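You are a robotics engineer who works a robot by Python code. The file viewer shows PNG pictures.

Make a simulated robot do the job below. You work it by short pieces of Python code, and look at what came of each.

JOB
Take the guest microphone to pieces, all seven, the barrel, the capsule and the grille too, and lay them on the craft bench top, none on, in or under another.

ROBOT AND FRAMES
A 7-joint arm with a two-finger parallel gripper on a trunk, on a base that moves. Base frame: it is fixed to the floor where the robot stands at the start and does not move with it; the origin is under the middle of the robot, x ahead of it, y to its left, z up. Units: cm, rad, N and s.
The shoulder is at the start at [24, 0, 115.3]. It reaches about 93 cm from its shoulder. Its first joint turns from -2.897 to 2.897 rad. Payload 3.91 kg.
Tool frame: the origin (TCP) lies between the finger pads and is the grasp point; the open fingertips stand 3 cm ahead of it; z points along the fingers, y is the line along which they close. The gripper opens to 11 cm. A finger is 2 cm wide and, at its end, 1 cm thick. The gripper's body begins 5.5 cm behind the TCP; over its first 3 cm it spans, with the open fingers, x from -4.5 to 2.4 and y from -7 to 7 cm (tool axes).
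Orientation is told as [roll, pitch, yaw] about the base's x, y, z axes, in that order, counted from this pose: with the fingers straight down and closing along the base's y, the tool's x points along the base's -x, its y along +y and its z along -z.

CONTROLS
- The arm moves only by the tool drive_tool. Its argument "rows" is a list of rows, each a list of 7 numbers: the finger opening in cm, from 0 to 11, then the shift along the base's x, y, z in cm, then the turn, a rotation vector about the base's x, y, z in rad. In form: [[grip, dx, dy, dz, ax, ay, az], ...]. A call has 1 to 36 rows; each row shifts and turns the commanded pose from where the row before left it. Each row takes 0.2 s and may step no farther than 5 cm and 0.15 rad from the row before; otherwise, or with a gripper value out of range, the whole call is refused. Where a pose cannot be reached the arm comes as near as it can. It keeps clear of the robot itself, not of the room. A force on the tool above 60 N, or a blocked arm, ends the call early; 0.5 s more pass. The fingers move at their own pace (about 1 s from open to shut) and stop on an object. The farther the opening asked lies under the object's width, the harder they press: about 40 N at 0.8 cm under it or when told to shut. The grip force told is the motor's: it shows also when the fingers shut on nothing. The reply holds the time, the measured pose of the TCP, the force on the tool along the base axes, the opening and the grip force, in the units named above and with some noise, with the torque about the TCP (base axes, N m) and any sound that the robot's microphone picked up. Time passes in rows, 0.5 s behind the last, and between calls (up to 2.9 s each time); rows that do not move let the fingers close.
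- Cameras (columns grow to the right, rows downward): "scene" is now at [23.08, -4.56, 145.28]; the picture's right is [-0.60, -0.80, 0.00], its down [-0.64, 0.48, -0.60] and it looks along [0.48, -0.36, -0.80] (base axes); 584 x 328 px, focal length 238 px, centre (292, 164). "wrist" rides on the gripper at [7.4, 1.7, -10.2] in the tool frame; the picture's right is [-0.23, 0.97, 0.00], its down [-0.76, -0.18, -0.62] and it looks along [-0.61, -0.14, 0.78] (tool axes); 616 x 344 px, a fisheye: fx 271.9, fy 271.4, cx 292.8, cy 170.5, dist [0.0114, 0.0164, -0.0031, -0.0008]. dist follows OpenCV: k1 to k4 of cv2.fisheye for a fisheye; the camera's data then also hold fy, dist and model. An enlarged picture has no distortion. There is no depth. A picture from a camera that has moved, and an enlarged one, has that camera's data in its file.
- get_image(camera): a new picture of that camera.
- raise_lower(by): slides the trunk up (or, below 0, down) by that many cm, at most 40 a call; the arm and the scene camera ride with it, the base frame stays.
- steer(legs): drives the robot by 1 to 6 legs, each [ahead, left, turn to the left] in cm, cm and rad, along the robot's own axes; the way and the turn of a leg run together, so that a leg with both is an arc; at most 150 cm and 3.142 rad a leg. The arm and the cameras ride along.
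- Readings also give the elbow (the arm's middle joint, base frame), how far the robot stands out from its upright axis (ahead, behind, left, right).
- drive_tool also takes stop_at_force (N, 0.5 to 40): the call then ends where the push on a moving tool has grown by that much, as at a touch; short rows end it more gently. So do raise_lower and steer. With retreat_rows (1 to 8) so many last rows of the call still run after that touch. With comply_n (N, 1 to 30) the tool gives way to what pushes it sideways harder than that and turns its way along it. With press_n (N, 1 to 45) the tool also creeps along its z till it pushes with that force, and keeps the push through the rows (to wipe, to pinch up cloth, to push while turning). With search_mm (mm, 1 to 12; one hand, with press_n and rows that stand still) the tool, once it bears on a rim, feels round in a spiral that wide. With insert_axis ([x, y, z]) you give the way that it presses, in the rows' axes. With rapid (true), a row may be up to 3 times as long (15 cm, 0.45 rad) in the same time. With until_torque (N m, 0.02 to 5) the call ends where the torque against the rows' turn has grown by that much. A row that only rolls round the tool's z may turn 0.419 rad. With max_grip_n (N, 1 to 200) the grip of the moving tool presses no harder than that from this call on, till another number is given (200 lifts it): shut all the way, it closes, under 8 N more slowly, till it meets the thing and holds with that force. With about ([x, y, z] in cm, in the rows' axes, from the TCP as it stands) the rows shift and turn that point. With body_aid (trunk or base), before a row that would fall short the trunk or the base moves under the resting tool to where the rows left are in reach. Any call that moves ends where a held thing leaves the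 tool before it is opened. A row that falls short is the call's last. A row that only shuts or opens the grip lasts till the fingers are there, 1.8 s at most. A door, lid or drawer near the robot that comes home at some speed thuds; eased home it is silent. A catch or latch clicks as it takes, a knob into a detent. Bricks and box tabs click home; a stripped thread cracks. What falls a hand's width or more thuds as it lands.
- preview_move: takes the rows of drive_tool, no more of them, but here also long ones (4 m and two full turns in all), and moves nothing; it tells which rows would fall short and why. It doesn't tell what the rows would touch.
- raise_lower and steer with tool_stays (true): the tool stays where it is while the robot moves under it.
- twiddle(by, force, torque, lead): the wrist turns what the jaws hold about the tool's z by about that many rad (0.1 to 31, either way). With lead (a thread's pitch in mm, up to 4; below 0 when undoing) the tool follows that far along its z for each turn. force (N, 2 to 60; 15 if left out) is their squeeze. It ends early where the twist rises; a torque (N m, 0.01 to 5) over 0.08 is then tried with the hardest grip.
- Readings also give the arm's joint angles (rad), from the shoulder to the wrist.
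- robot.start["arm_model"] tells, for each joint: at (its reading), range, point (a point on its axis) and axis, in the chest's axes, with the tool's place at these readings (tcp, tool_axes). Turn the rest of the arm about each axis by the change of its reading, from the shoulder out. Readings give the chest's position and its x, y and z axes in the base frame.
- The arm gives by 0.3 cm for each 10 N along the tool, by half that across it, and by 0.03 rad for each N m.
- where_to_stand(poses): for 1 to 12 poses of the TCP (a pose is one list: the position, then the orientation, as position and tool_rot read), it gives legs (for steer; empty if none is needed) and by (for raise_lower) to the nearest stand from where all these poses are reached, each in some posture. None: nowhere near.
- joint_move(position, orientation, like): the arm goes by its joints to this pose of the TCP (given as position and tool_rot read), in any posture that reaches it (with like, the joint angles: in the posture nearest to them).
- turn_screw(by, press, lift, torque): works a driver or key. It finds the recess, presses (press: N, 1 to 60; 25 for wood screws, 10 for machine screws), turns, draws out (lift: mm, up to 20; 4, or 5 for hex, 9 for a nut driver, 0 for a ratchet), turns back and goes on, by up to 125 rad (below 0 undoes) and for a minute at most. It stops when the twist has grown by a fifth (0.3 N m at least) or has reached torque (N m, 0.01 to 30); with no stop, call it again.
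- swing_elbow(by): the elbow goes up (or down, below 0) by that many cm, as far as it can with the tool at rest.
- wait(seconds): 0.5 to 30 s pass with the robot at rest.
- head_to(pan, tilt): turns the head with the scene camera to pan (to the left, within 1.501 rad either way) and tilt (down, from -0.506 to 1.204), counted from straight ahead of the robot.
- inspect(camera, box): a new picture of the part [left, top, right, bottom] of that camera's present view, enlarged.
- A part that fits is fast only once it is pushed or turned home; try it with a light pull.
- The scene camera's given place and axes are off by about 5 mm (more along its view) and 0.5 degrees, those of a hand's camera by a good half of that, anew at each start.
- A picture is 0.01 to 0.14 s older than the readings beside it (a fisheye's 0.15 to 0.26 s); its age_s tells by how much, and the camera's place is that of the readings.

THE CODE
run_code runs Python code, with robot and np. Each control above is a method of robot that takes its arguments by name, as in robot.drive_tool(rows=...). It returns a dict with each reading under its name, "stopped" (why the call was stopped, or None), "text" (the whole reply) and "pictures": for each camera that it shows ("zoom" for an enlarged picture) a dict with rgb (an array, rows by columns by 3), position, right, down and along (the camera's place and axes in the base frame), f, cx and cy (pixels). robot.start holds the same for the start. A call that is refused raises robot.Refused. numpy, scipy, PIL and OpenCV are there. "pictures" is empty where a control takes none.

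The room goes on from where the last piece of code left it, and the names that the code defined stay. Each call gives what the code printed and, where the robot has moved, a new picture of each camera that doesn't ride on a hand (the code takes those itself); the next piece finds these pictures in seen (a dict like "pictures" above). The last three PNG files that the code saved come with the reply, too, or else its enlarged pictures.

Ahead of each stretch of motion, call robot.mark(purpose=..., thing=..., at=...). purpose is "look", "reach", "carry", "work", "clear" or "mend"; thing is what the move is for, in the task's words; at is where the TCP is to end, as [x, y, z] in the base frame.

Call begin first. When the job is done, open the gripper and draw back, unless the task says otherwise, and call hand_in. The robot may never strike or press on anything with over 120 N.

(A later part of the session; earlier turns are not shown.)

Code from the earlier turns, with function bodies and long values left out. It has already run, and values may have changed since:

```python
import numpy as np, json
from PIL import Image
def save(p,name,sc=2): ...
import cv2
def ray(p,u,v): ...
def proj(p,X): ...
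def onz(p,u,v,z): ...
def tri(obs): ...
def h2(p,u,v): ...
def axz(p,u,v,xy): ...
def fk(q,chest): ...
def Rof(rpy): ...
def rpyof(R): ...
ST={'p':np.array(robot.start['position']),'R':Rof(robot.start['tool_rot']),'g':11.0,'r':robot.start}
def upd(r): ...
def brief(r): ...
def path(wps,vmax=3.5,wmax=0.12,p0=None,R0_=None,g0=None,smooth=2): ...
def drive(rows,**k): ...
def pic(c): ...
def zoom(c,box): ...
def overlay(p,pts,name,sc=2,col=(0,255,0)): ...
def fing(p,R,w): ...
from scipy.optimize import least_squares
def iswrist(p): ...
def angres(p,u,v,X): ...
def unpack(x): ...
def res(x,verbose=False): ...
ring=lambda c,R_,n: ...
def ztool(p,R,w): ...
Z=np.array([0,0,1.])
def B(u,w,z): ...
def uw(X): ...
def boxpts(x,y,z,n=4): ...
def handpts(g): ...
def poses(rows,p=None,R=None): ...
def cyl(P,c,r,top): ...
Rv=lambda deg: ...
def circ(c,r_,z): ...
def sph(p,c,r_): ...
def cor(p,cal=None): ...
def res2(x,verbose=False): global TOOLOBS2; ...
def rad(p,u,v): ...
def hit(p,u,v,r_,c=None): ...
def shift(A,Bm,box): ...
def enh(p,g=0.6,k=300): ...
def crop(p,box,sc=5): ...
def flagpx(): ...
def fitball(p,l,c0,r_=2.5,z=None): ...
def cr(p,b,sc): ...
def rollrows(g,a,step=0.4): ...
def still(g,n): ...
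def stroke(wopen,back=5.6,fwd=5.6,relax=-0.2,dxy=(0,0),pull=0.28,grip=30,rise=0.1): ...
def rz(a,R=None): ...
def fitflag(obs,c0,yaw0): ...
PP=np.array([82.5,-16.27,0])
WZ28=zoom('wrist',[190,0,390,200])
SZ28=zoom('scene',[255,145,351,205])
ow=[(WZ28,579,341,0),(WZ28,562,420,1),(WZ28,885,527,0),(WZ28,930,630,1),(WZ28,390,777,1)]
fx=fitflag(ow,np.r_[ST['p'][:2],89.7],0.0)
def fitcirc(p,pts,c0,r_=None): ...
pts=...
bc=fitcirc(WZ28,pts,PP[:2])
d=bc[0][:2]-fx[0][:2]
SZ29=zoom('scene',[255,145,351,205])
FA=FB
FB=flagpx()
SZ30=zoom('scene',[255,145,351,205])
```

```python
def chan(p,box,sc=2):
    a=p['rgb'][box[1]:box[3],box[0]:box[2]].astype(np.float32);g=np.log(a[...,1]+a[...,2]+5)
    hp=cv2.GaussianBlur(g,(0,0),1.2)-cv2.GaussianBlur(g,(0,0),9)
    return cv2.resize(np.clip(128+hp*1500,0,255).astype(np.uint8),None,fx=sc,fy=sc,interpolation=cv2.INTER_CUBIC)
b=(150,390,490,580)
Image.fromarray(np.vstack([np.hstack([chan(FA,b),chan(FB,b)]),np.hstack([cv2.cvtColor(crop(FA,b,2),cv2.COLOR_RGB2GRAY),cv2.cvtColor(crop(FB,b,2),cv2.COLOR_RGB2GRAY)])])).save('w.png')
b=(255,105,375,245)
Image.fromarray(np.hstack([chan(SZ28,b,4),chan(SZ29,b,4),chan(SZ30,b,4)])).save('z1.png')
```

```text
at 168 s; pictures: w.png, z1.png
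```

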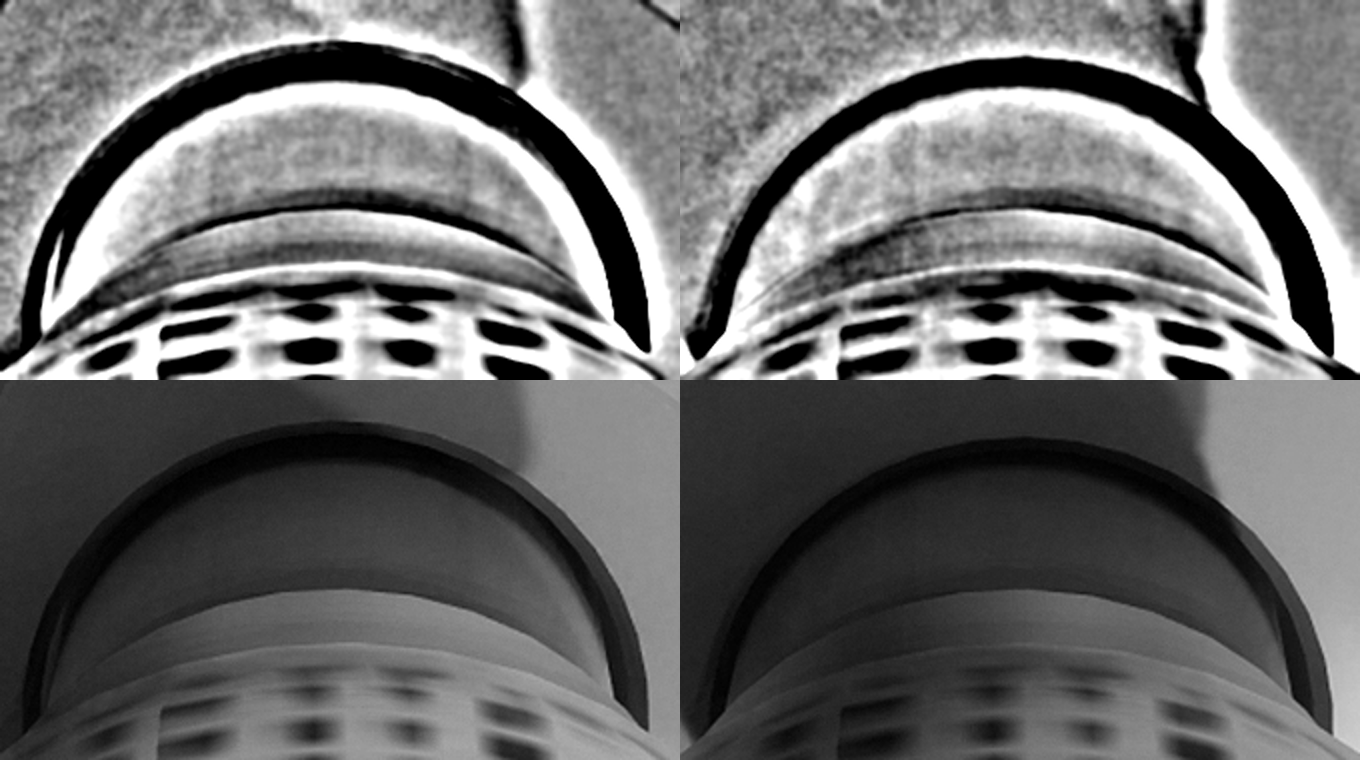

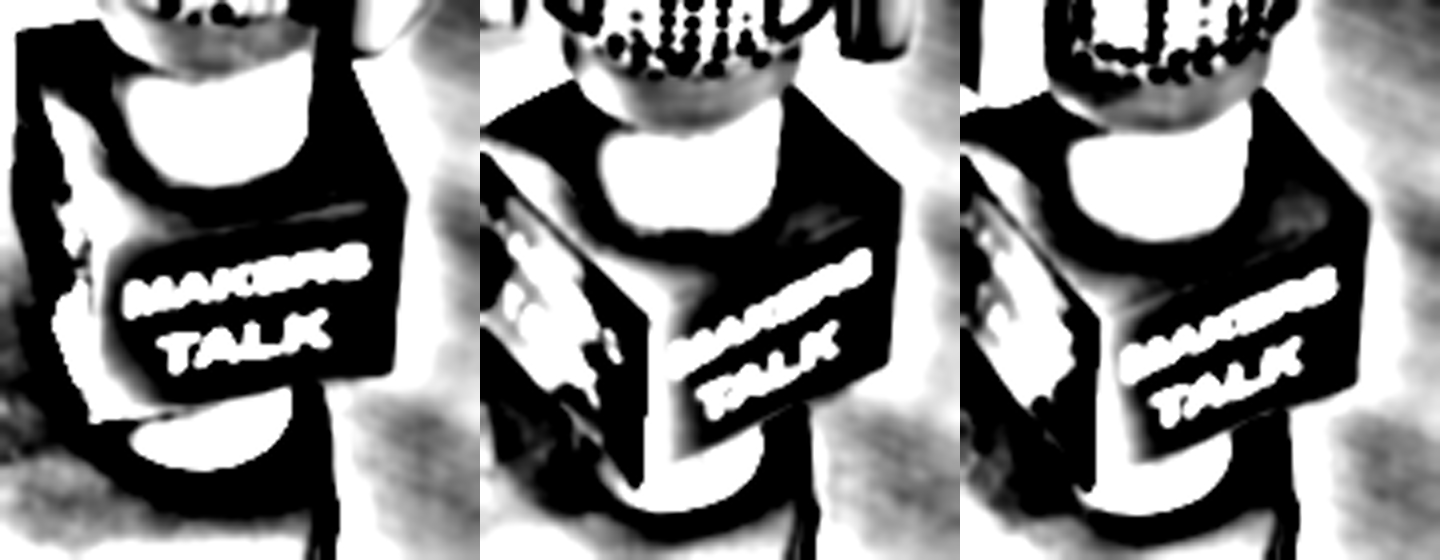

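```python
r=drive([[0,0.02,0.02,-0.17,0,0,0]]*3+still(0,2))
dz=float(np.clip((54-r['contact_force'][2])/ (max(r['contact_force'][2]-36,8)/0.51),-0.2,0.35));print(dz)
r=drive([[0,0,0,-dz/2,0,0,0]]*2+still(0,1)+[[0,0,0,0,0,0,0.05]]*7+still(0,1))
FA=FB;FB=flagpx()
Image.fromarray(np.hstack([FA['rgb'],FB['rgb']])).save('w.png')
SZ31=zoom('scene',[255,145,351,205]);save(SZ31,'z1.png')
```

```text
t 168.6 pos [81.39, -20.34, 94.85] rot [0.001, -0.003, -2.929] F [2.0, 0.3, 45.0] T [0.33, -0.05, -0.12] w 4.79 ff 38.1 
 q [-0.312, 1.682, 1.716, 1.318, 1.421, 1.461, -1.203] elbow [59.12, 7.94, 118.33] stopped None
  >> mean force: [1.69, 0.83, 44.99]
  >> joints allow a turn about the tool's z of: [4.189, -1.745]
0.35
t 171.0 pos [81.38, -20.34, 94.85] rot [0.005, -0.003, -2.576] F [1.8, 2.1, 52.1] T [0.48, 0.05, -0.16] w 4.79 ff 37.9 
 q [-0.311, 1.691, 1.73, 1.319, 1.408, 1.447, -1.555] elbow [59.19, 7.7, 118.59] stopped None
  >> joints allow a turn about the tool's z of: [4.538, -1.396]
at 171 s; pictures: scene, w.png, z1.png
```

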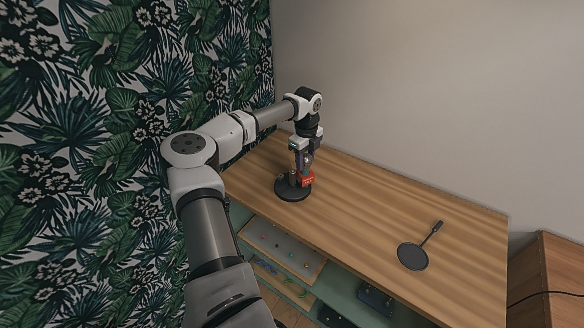

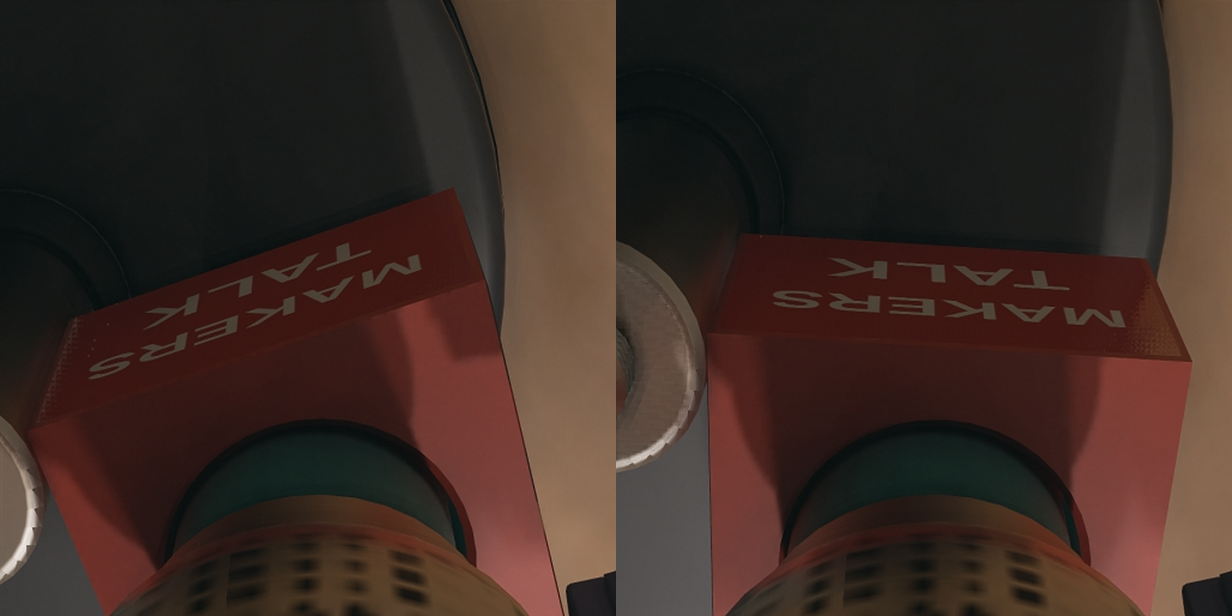

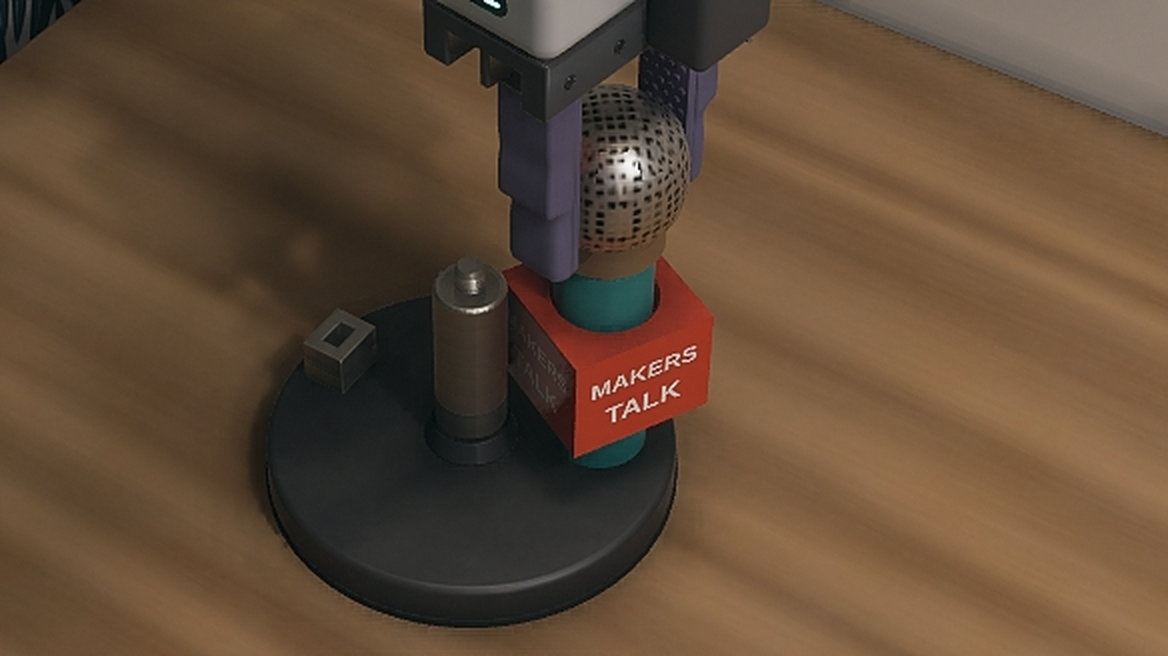

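```python
r=drive([[0,0,0,0,0,0,0.08]]*7+still(0,1))
SZ32=zoom('scene',[255,145,351,205]);save(SZ32,'z1.png')
```

```text
t 172.7 pos [81.4, -20.36, 94.86] rot [0.004, -0.005, -2.013] F [-1.2, 2.0, 52.5] T [0.48, 0.3, -0.03] w 4.79 ff 37.4 
 q [-0.307, 1.709, 1.752, 1.318, 1.384, 1.428, -2.112] elbow [59.48, 7.48, 119.15] stopped None
  >> joints allow a turn about the tool's z of: [5.061, -0.873]
at 173 s; pictures: scene, z1.png
```

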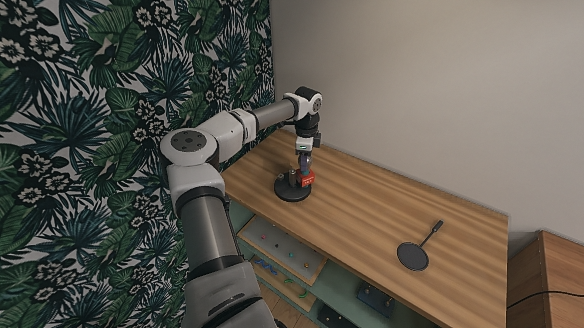

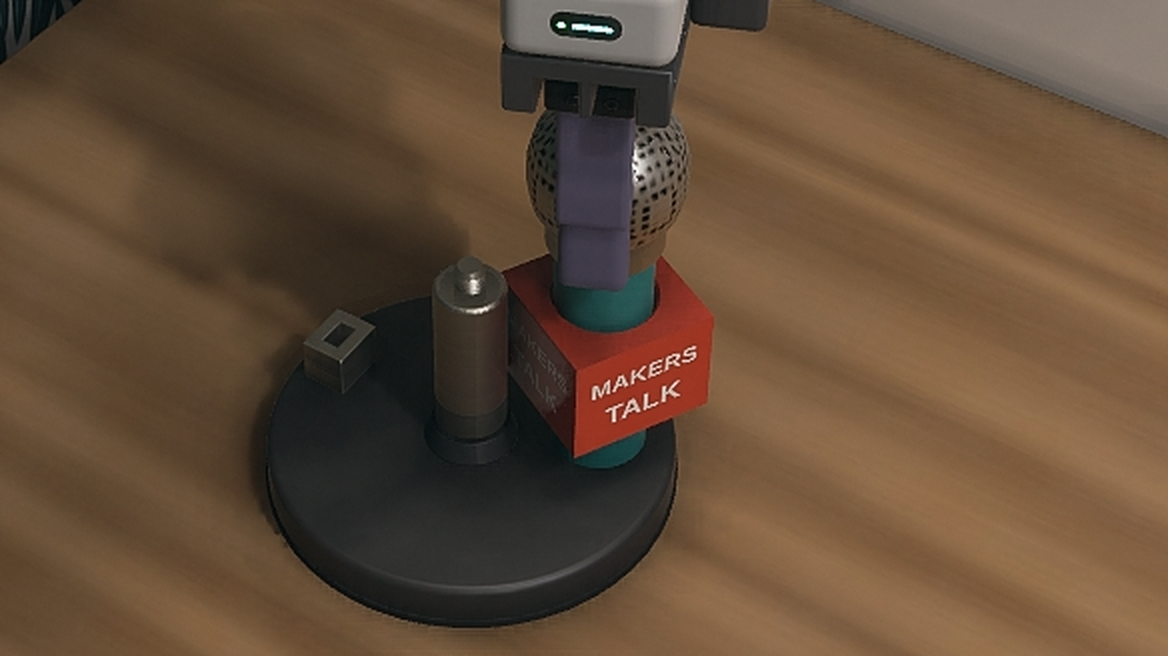

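```python
r=drive([[0,0,0,0.3,0,0,0.14]]*4+[[0,0,0,0.4,0,0,0.07]]+[[0,0,0,0.7,0,0,0],[0,0,-0.1,1.0,0,0,0],[0,-0.2,-0.7,0.8,0,0,0]]+still(0,1))
HP=B(35,61,0)
robot.mark(purpose="carry",thing="barrel with capsule and grille",at=[HP[0],HP[1],93.0])
p=ST['p']
rows=path([(p+[-1.5,-2,0.2],None,0),(np.r_[0.3*p[:2]+0.7*HP[:2],96.5],rz(-0.9),0),(HP+93.8*Z,rz(-1.7),0)],vmax=2.2,wmax=0.145)
r=drive(rows+rollrows(0,-3.7)+still(0,2))
SZ33=zoom('scene',[275,160,395,230]);save(SZ33,'z1.png')
```

```text
t 174.7 pos [81.29, -21.12, 96.01] rot [0.004, -0.013, -1.379] F [-0.2, -0.3, -2.3] T [0.0, -0.01, -0.04] w 4.79 ff 37.2 
 q [-0.307, 1.738, 1.747, 1.339, 1.363, 1.426, -2.765] elbow [58.86, 7.17, 120.26] stopped None
  >> joints allow a turn about the tool's z of: [5.76, -0.175]
t 180.3 pos [66.28, -23.05, 93.75] rot [-0.004, -0.012, -0.498] F [0.4, 0.5, -2.6] T [0.0, -0.03, -0.01] w 4.79 ff 37.9 
 q [-0.445, 1.649, 1.632, 1.892, 1.525, 1.477, 2.196] elbow [57.96, 12.01, 117.13] stopped None
  >> mean force: [-0.09, 0.04, -2.71]
  >> joints allow a turn about the tool's z of: [0.698, -5.236]
at 180 s; pictures: scene, z1.png
```

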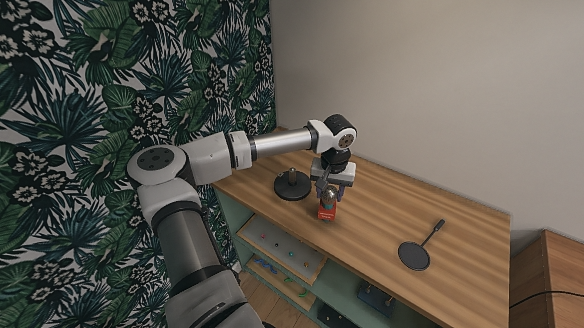

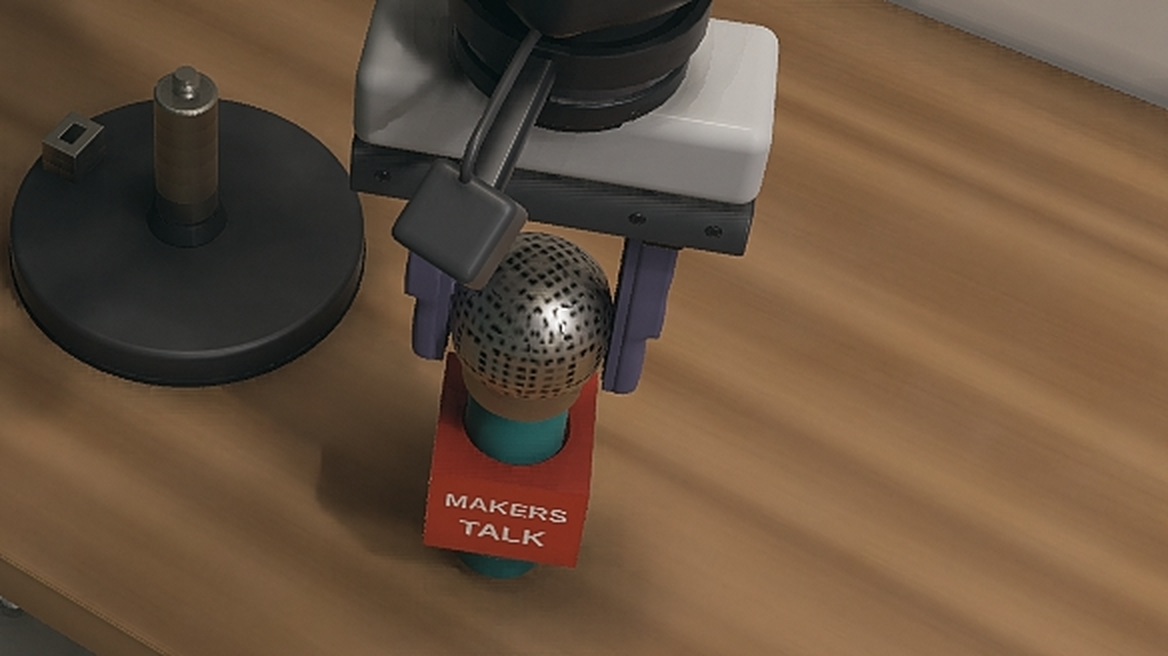

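```python
robot.mark(purpose="work",thing="grille",at=[HP[0],HP[1],93.0])
r=drive([[0,0,0,-0.25,0,0,0]]*6,stop_at_force=5)
r=drive([[0,0,0,-0.3,0,0,0]]*2+[[0,0,0,0,0,0,0.2]]+rollrows(0,4.6)+[[0,0,0,0,0,0,0.2]]+still(0,1))
SZ34=zoom('scene',[275,160,395,230]);save(SZ34,'z1.png')
```

```text
t 181.9 pos [66.18, -23.04, 92.93] rot [-0.004, -0.015, -0.496] F [0.0, -0.5, -1.7] T [0.04, 0.01, 0.01] w 4.79 ff 36.9 
 q [-0.443, 1.641, 1.644, 1.888, 1.536, 1.468, 2.196] elbow [57.94, 12.11, 116.76] stopped stopped in row 5: the force on the tool changed by as much as was asked; the commanded pose now lies on the row's line, as far along as the tool got
  >> joints allow a turn about the tool's z of: [0.698, -5.236]
  >> stopped in row 5: the force on the tool changed by as much as was asked; the commanded pose now lies on the row's line, as far along as the tool got
t 185.4 pos [66.25, -23.16, 93.14] rot [0.0, -0.013, -1.786] F [-0.3, 0.9, 12.1] T [0.06, 0.02, -0.01] w 4.79 ff 37.2 
 q [-0.428, 1.721, 1.724, 1.876, 1.466, 1.37, -2.782] elbow [57.69, 11.6, 120.02] stopped None
  >> joints allow a turn about the tool's z of: [5.76, -0.349]
at 185 s; pictures: scene, z1.png
```

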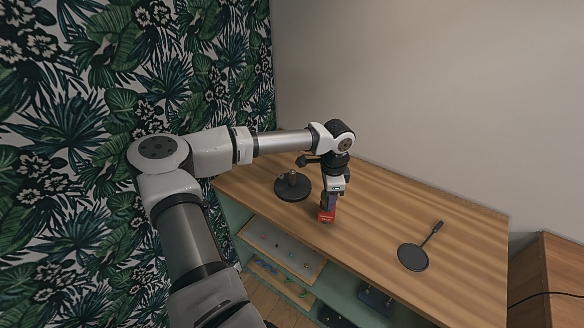

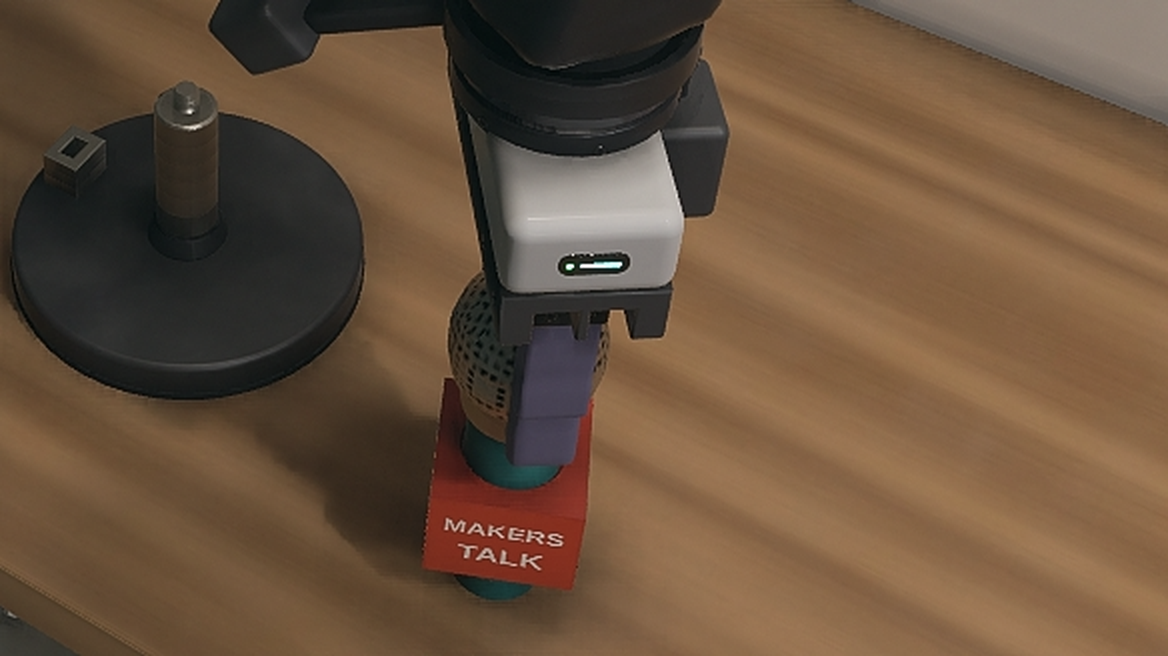

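```python
def lifttest():
    r=drive([[0,0,0,0.35,0,0,0]]*3+still(0,4));return r['mean force'][2]
TOT=6.5
for i in range(2):
    f=lifttest();print('hang',f,'total',TOT)
    if f>-1.7: break
    r=drive([[0,0,0,0,0,0,-0.2]]+rollrows(0,-5.2)+[[0,0,0,0,0,0,-0.15],[0,0,0,-0.35,0,0,0],[0,0,0,-0.3,0,0,0],[0,0,0,-0.25,0,0,0],[0,0,0,0,0,0,0.15]]+rollrows(0,5.2)+[[0,0,0,0,0,0,0.2]]+still(0,1));TOT+=5.55
SZ35=zoom('scene',[275,160,395,230]);save(SZ35,'z1.png');save(pic('wrist'),'w.png')
```

```text
t 186.9 pos [66.43, -23.18, 93.51] rot [-0.004, -0.012, -1.787] F [-0.4, -0.6, -1.5] T [0.04, 0.01, 0.0] w 4.79 ff 37.1 
 q [-0.429, 1.728, 1.717, 1.876, 1.457, 1.375, -2.782] elbow [57.82, 11.87, 120.13] stopped None
  >> mean force: [-0.22, -0.13, -2.66]
  >> joints allow a turn about the tool's z of: [5.76, -0.175]
hang -2.66 total 6.5
t 193.9 pos [66.41, -23.01, 93.18] rot [0.001, -0.011, -1.789] F [0.7, 2.3, 11.5] T [0.23, 0.14, -0.05] w 4.79 ff 37.2 
 q [-0.438, 1.677, 1.676, 1.878, 1.497, 1.429, -2.786] elbow [57.98, 12.03, 118.15] stopped None
  >> joints allow a turn about the tool's z of: [5.76, -0.175]
t 195.3 pos [66.32, -23.17, 93.76] rot [0.005, -0.017, -1.784] F [-0.7, -0.1, -2.0] T [0.03, 0.02, 0.01] w 4.79 ff 37.6 
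 q [-0.443, 1.684, 1.667, 1.887, 1.491, 1.429, -2.791] elbow [57.72, 12.28, 118.66] stopped None
  >> mean force: [0.27, -0.03, -2.74]
  >> joints allow a turn about the tool's z of: [5.76, -0.175]
hang -2.74 total 12.05
t 202.3 pos [66.14, -23.09, 93.36] rot [0.001, -0.011, -1.785] F [-0.2, 0.7, 10.3] T [0.07, 0.14, -0.09] w 4.79 ff 37.5 
 q [-0.443, 1.635, 1.632, 1.881, 1.524, 1.482, -2.789] elbow [57.87, 12.29, 116.49] stopped None
  >> joints allow a turn about the tool's z of: [5.76, -0.175]
at 202 s; pictures: scene, z1.png, w.png
```

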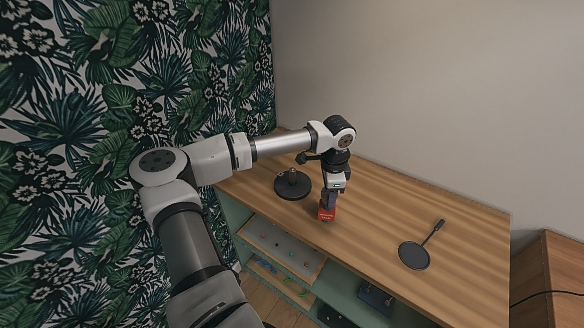

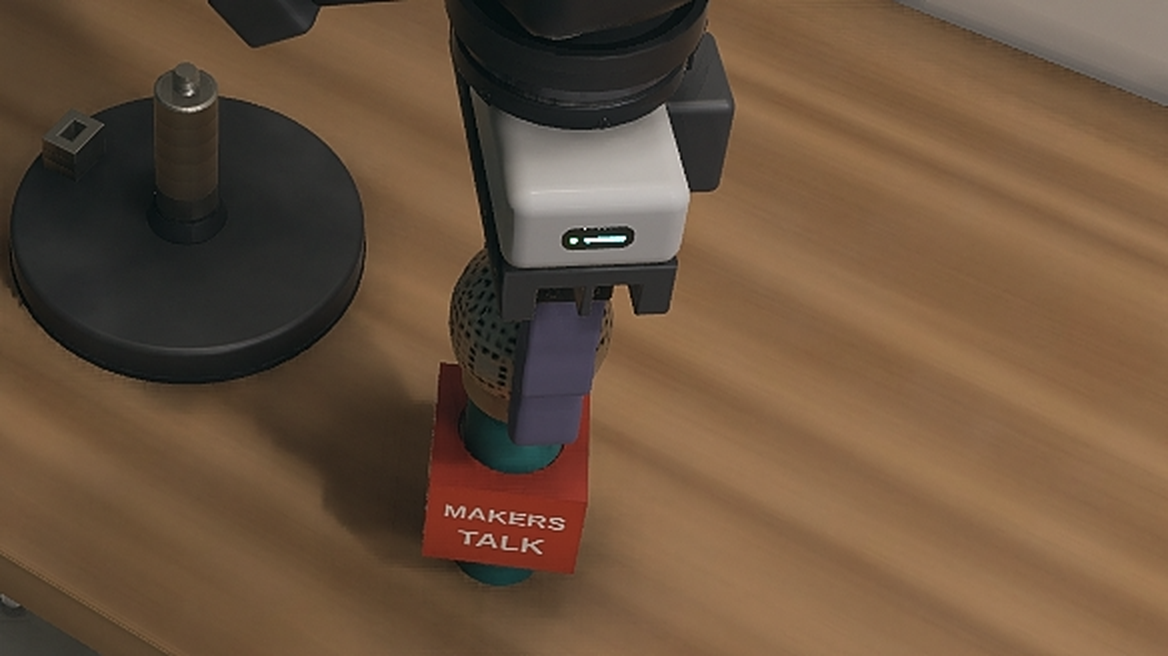

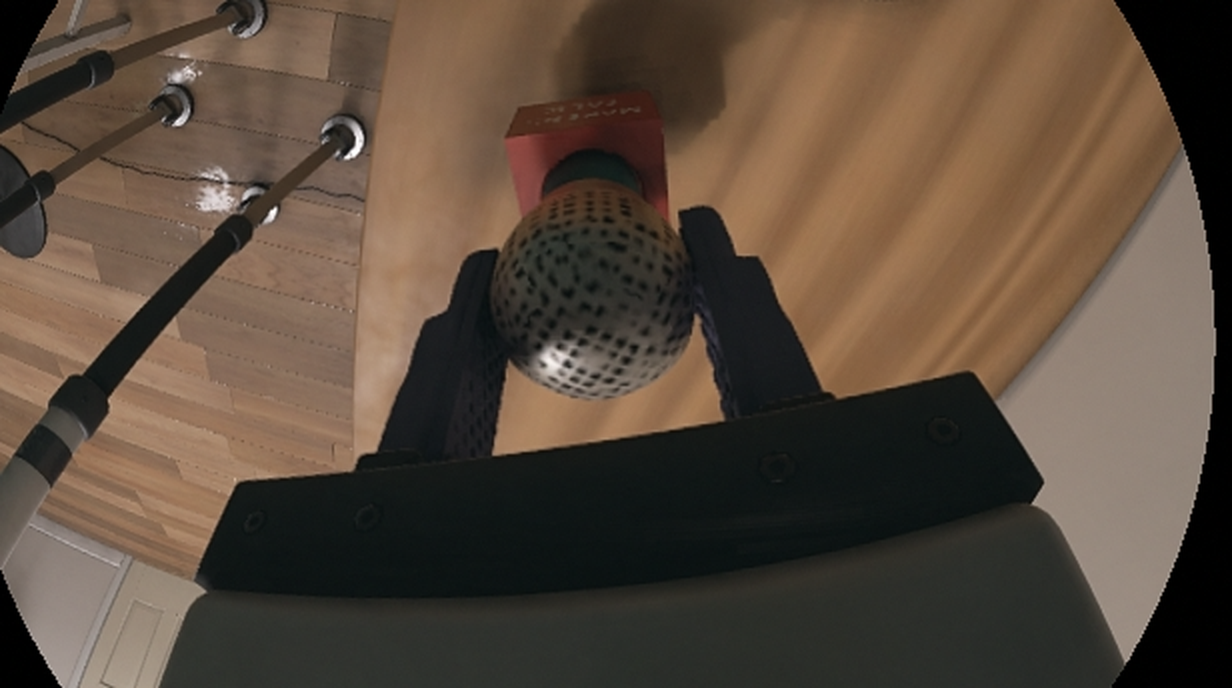

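```python
for i in range(3):
    f=lifttest();print('hang',f,'total',TOT)
    if f>-1.7 or i==2: break
    r=drive([[0,0,0,0,0,0,-0.2]]+rollrows(0,-5.2)+[[0,0,0,0,0,0,-0.15],[0,0,0,-0.35,0,0,0],[0,0,0,-0.3,0,0,0],[0,0,0,-0.25,0,0,0],[0,0,0,0,0,0,0.15]]+rollrows(0,5.2)+[[0,0,0,0,0,0,0.2]]+still(0,1));TOT+=5.55
SZ35=zoom('scene',[275,160,395,230]);save(SZ35,'z1.png');save(pic('wrist'),'w.png')
```

```text
t 203.8 pos [66.23, -23.17, 93.82] rot [0.003, -0.012, -1.784] F [0.1, -0.4, -2.5] T [0.03, 0.0, 0.01] w 4.79 ff 37.5 
 q [-0.445, 1.644, 1.623, 1.883, 1.515, 1.487, -2.793] elbow [57.87, 12.13, 116.76] stopped None
  >> mean force: [-0.1, -0.07, -2.5]
  >> joints allow a turn about the tool's z of: [5.76, -0.175]
hang -2.5 total 17.6
t 210.8 pos [66.19, -23.1, 93.48] rot [0.003, -0.012, -1.786] F [1.4, -0.2, 7.4] T [0.03, 0.03, -0.03] w 4.79 ff 37.5 
 q [-0.445, 1.604, 1.59, 1.881, 1.543, 1.531, -2.791] elbow [57.94, 12.26, 114.97] stopped None
  >> joints allow a turn about the tool's z of: [5.76, -0.175]
t 212.3 pos [66.23, -23.08, 94.0] rot [0.002, -0.013, -1.781] F [0.3, 0.3, -2.7] T [0.02, -0.01, -0.03] w 4.79 ff 37.8 
 q [-0.447, 1.613, 1.581, 1.883, 1.532, 1.538, -2.794] elbow [58.1, 12.64, 115.11] stopped None
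  >> mean force: [0.3, -0.11, -2.81]
  >> joints allow a turn about the tool's z of: [5.76, -0.175]
hang -2.81 total 23.150000000000002
t 219.3 pos [66.36, -23.1, 93.56] rot [0.004, -0.014, -1.788] F [0.4, 0.5, 5.4] T [0.06, 0.08, -0.02] w 4.79 ff 37.4 
 q [-0.438, 1.763, 1.688, 1.883, 1.419, 1.388, -2.777] elbow [57.69, 11.93, 119.34] stopped None
  >> joints allow a turn about the tool's z of: [5.76, -0.175]
t 220.7 pos [66.37, -23.08, 94.25] rot [0.003, -0.016, -1.783] F [-0.4, 0.4, -0.1] T [-0.01, 0.0, -0.02] w 4.79 ff 37.3 
 q [-0.442, 1.772, 1.676, 1.883, 1.407, 1.395, -2.775] elbow [57.4, 11.72, 119.74] stopped None
  >> mean force: [0.09, 0.19, -0.22]
  >> joints allow a turn about the tool's z of: [5.76, -0.349]
hang -0.22 total 28.700000000000003
at 221 s; pictures: scene, z1.png, w.png
```

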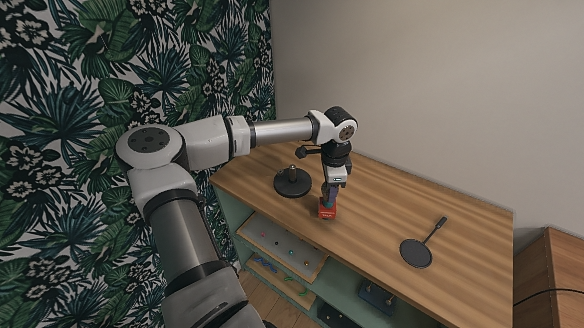

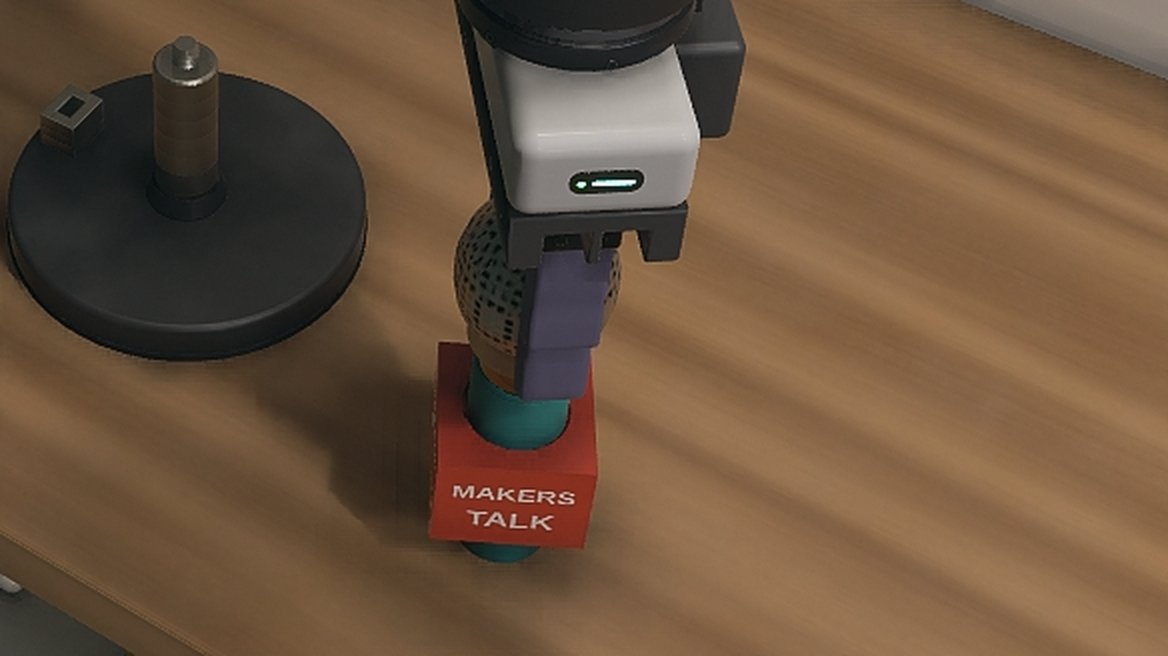

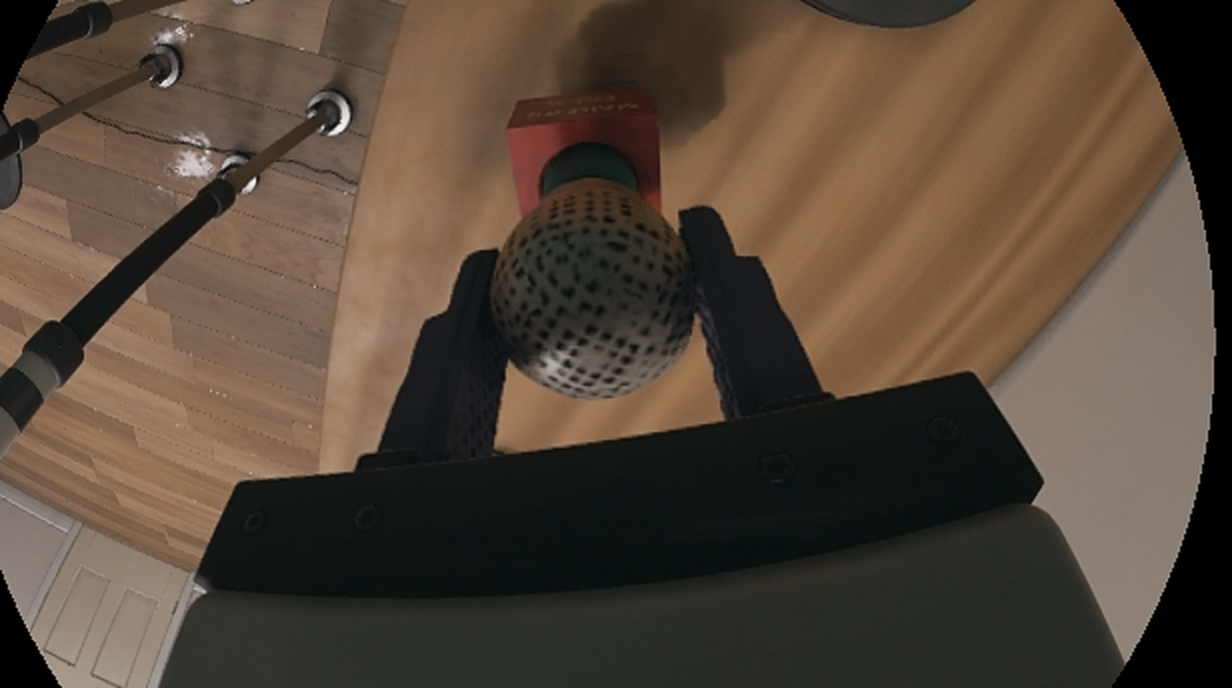

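```python
GP=B(23,58,0)
robot.mark(purpose="carry",thing="grille",at=[GP[0],GP[1],83.8])
BARREL_TCP=ST['p'].copy()
r=drive([[0,0,0,0.4,0,0,0]]*3+[[0,0,0,0.7,0,0,0]]*7+still(0,1),max_grip_n=20)
SZ36=zoom('scene',[280,160,376,230]);save(SZ36,'z1.png');WZ36=zoom('wrist',[235,0,365,130]);save(WZ36,'w.png')
```

```text
t 223.2 pos [66.46, -23.0, 100.13] rot [0.003, -0.016, -1.783] F [-0.4, 0.3, -0.1] T [0.04, 0.03, 0.02] w 4.8 ff 20.6 
 q [-0.456, 1.848, 1.578, 1.862, 1.304, 1.47, -2.752] elbow [56.51, 12.11, 122.87] stopped None
  >> joints allow a turn about the tool's z of: [5.76, -0.349]
at 223 s; pictures: scene, z1.png, w.png
```

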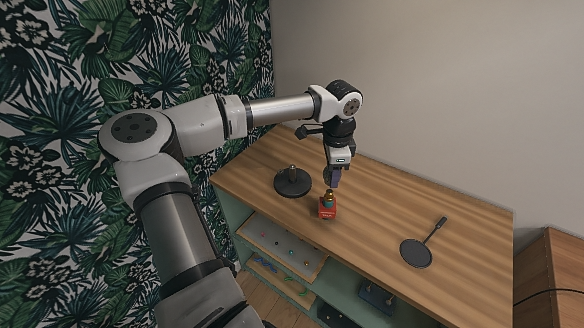

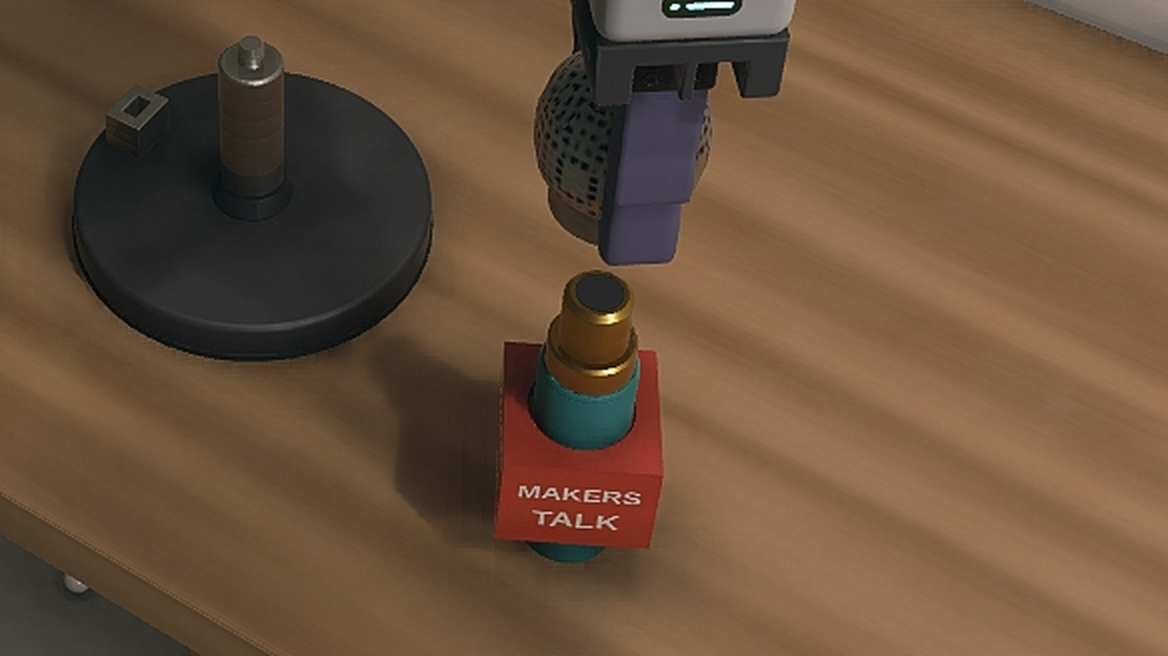

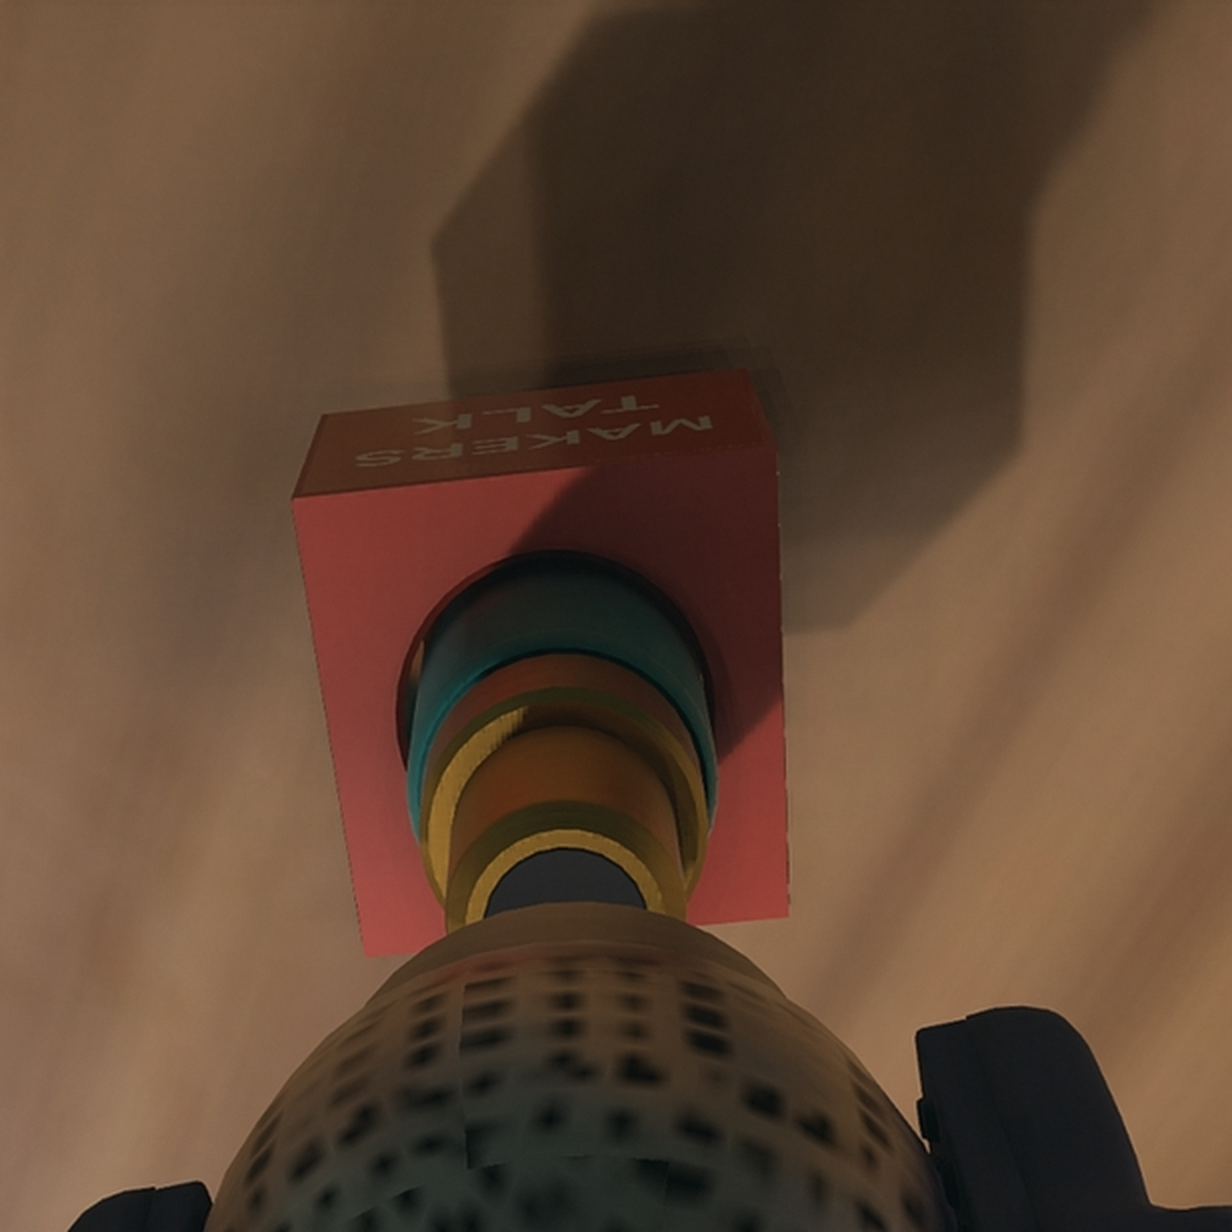

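```python
GP=B(22,62,0);p=ST['p']
robot.mark(purpose="carry",thing="grille",at=[GP[0],GP[1],83.9])
rows=path([(np.r_[0.35*p[:2]+0.65*GP[:2],99.5],rz(-0.8),0),(GP+94*Z,rz(-1.5),0),(GP+85.0*Z,rz(-2.3),0)],vmax=2.5,wmax=0.145)
BA=np.array([66.3,-23.05])
print(len(rows),min(cyl(handpts(5)@R_.T+p_,BA,2.0,92.6) for p_,R_ in poses(rows)))
r=drive(rows)
r=drive([[0,0,0,-0.2,0,0,0]]*9,stop_at_force=2.5)
SZ37=zoom('scene',[290,165,410,245]);save(SZ37,'z1.png');save(pic('wrist'),'w.png')
```

```text
18 3.750929765531369
t 227.3 pos [57.06, -32.44, 85.19] rot [-0.001, -0.016, 2.2] F [-0.6, 0.3, -0.3] T [-0.04, -0.01, -0.02] w 4.8 ff 20.9 
 q [-0.168, 1.588, 1.773, 1.913, 1.611, 1.388, -0.803] elbow [60.1, 2.78, 112.85] stopped None
  >> joints allow a turn about the tool's z of: [3.665, -2.269]
t 229.3 pos [57.27, -32.39, 84.1] rot [-0.002, -0.018, 2.203] F [0.5, -0.3, -0.2] T [0.02, -0.02, 0.0] w 4.8 ff 21.0 
 q [-0.166, 1.574, 1.792, 1.906, 1.628, 1.374, -0.806] elbow [60.11, 2.39, 112.08] stopped stopped in row 8: the force on the tool changed by as much as was asked; the commanded pose now lies on the row's line, as far along as the tool got
  >> joints allow a turn about the tool's z of: [3.665, -2.269]
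  >> stopped in row 8: the force on the tool changed by as much as was asked; the commanded pose now lies on the row's line, as far along as the tool got
at 229 s; pictures: scene, z1.png, w.png
```

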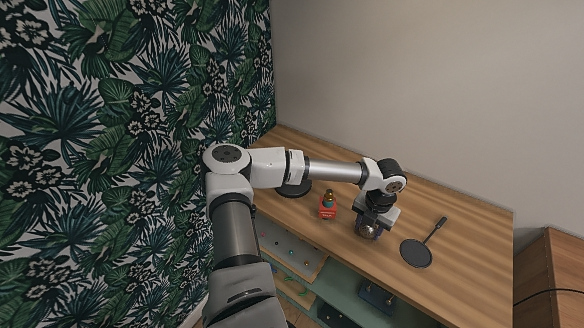

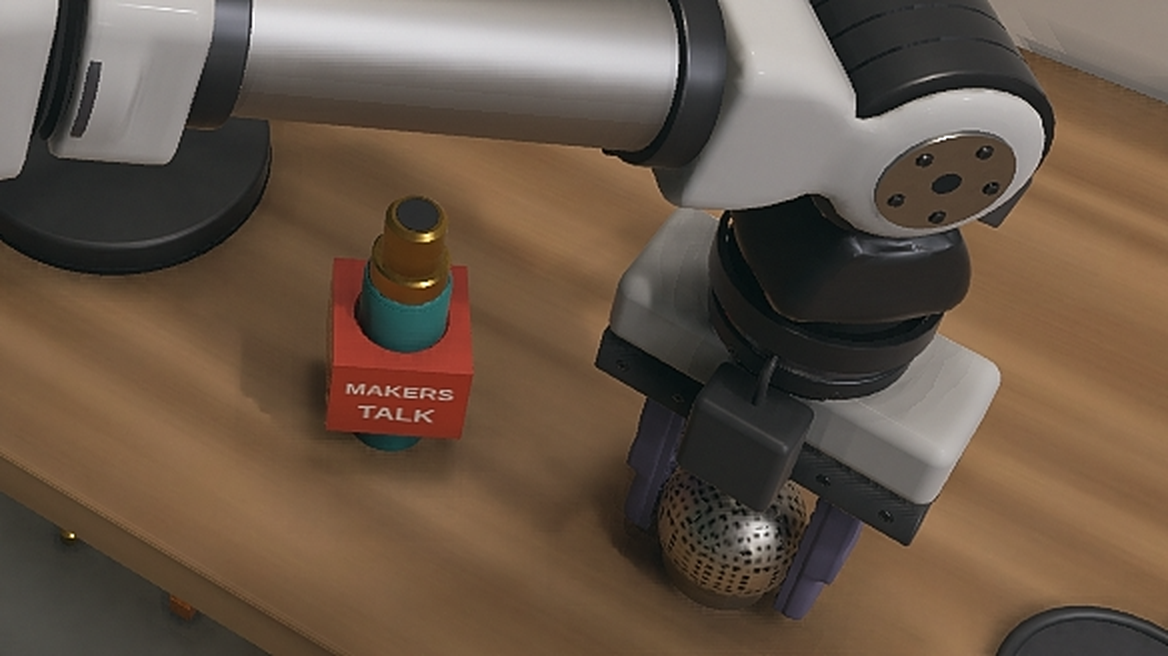

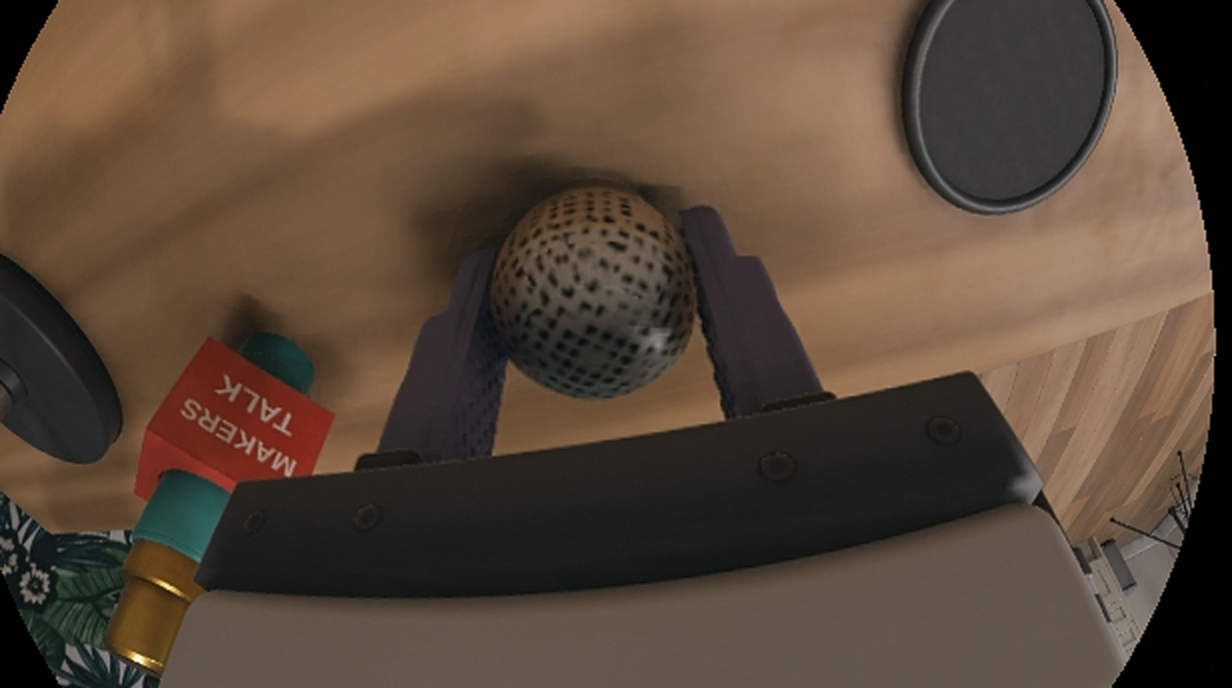

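```python
WZ38=zoom('wrist',[40,240,140,340]);save(WZ38,'w.png')
SZ38=zoom('scene',[305,180,353,225]);save(SZ38,'z1.png')
fx=fitflag([(WZ36,323,414,0),(WZ36,292,498,1),(WZ36,747,369,0),(WZ36,777,449,1),(WZ36,365,956,1),(WZ36,789,916,1)],np.r_[BA,86.4],-0.3);print(fx)
print(fitflag([(SZ36,505,342,1),(SZ36,656,351,1),(SZ36,663,475,1),(SZ36,496,538,0),(SZ36,650,548,0)],np.r_[BA,86.4],-0.3))
print('top ctr',tri([h2(cor(SZ36),602,292),h2(cor(WZ36),566,922)]))
```

```text
(array([ 66.374, -22.53 ,  86.775,  -0.345,   0.008,  -0.   ]), np.float64(0.03557128407599919), [5, 1, 4, 0, 2, 3])
(array([ 66.019, -22.915,  87.024,  -0.342,  -0.009,   0.006]), np.float64(0.013950271486354637), [0, 3, 2, 5, 6])
top ctr (array([ 66.378, -22.939,  92.043]), [0.28, 0.28])
at 229 s; pictures: w.png, z1.png
```

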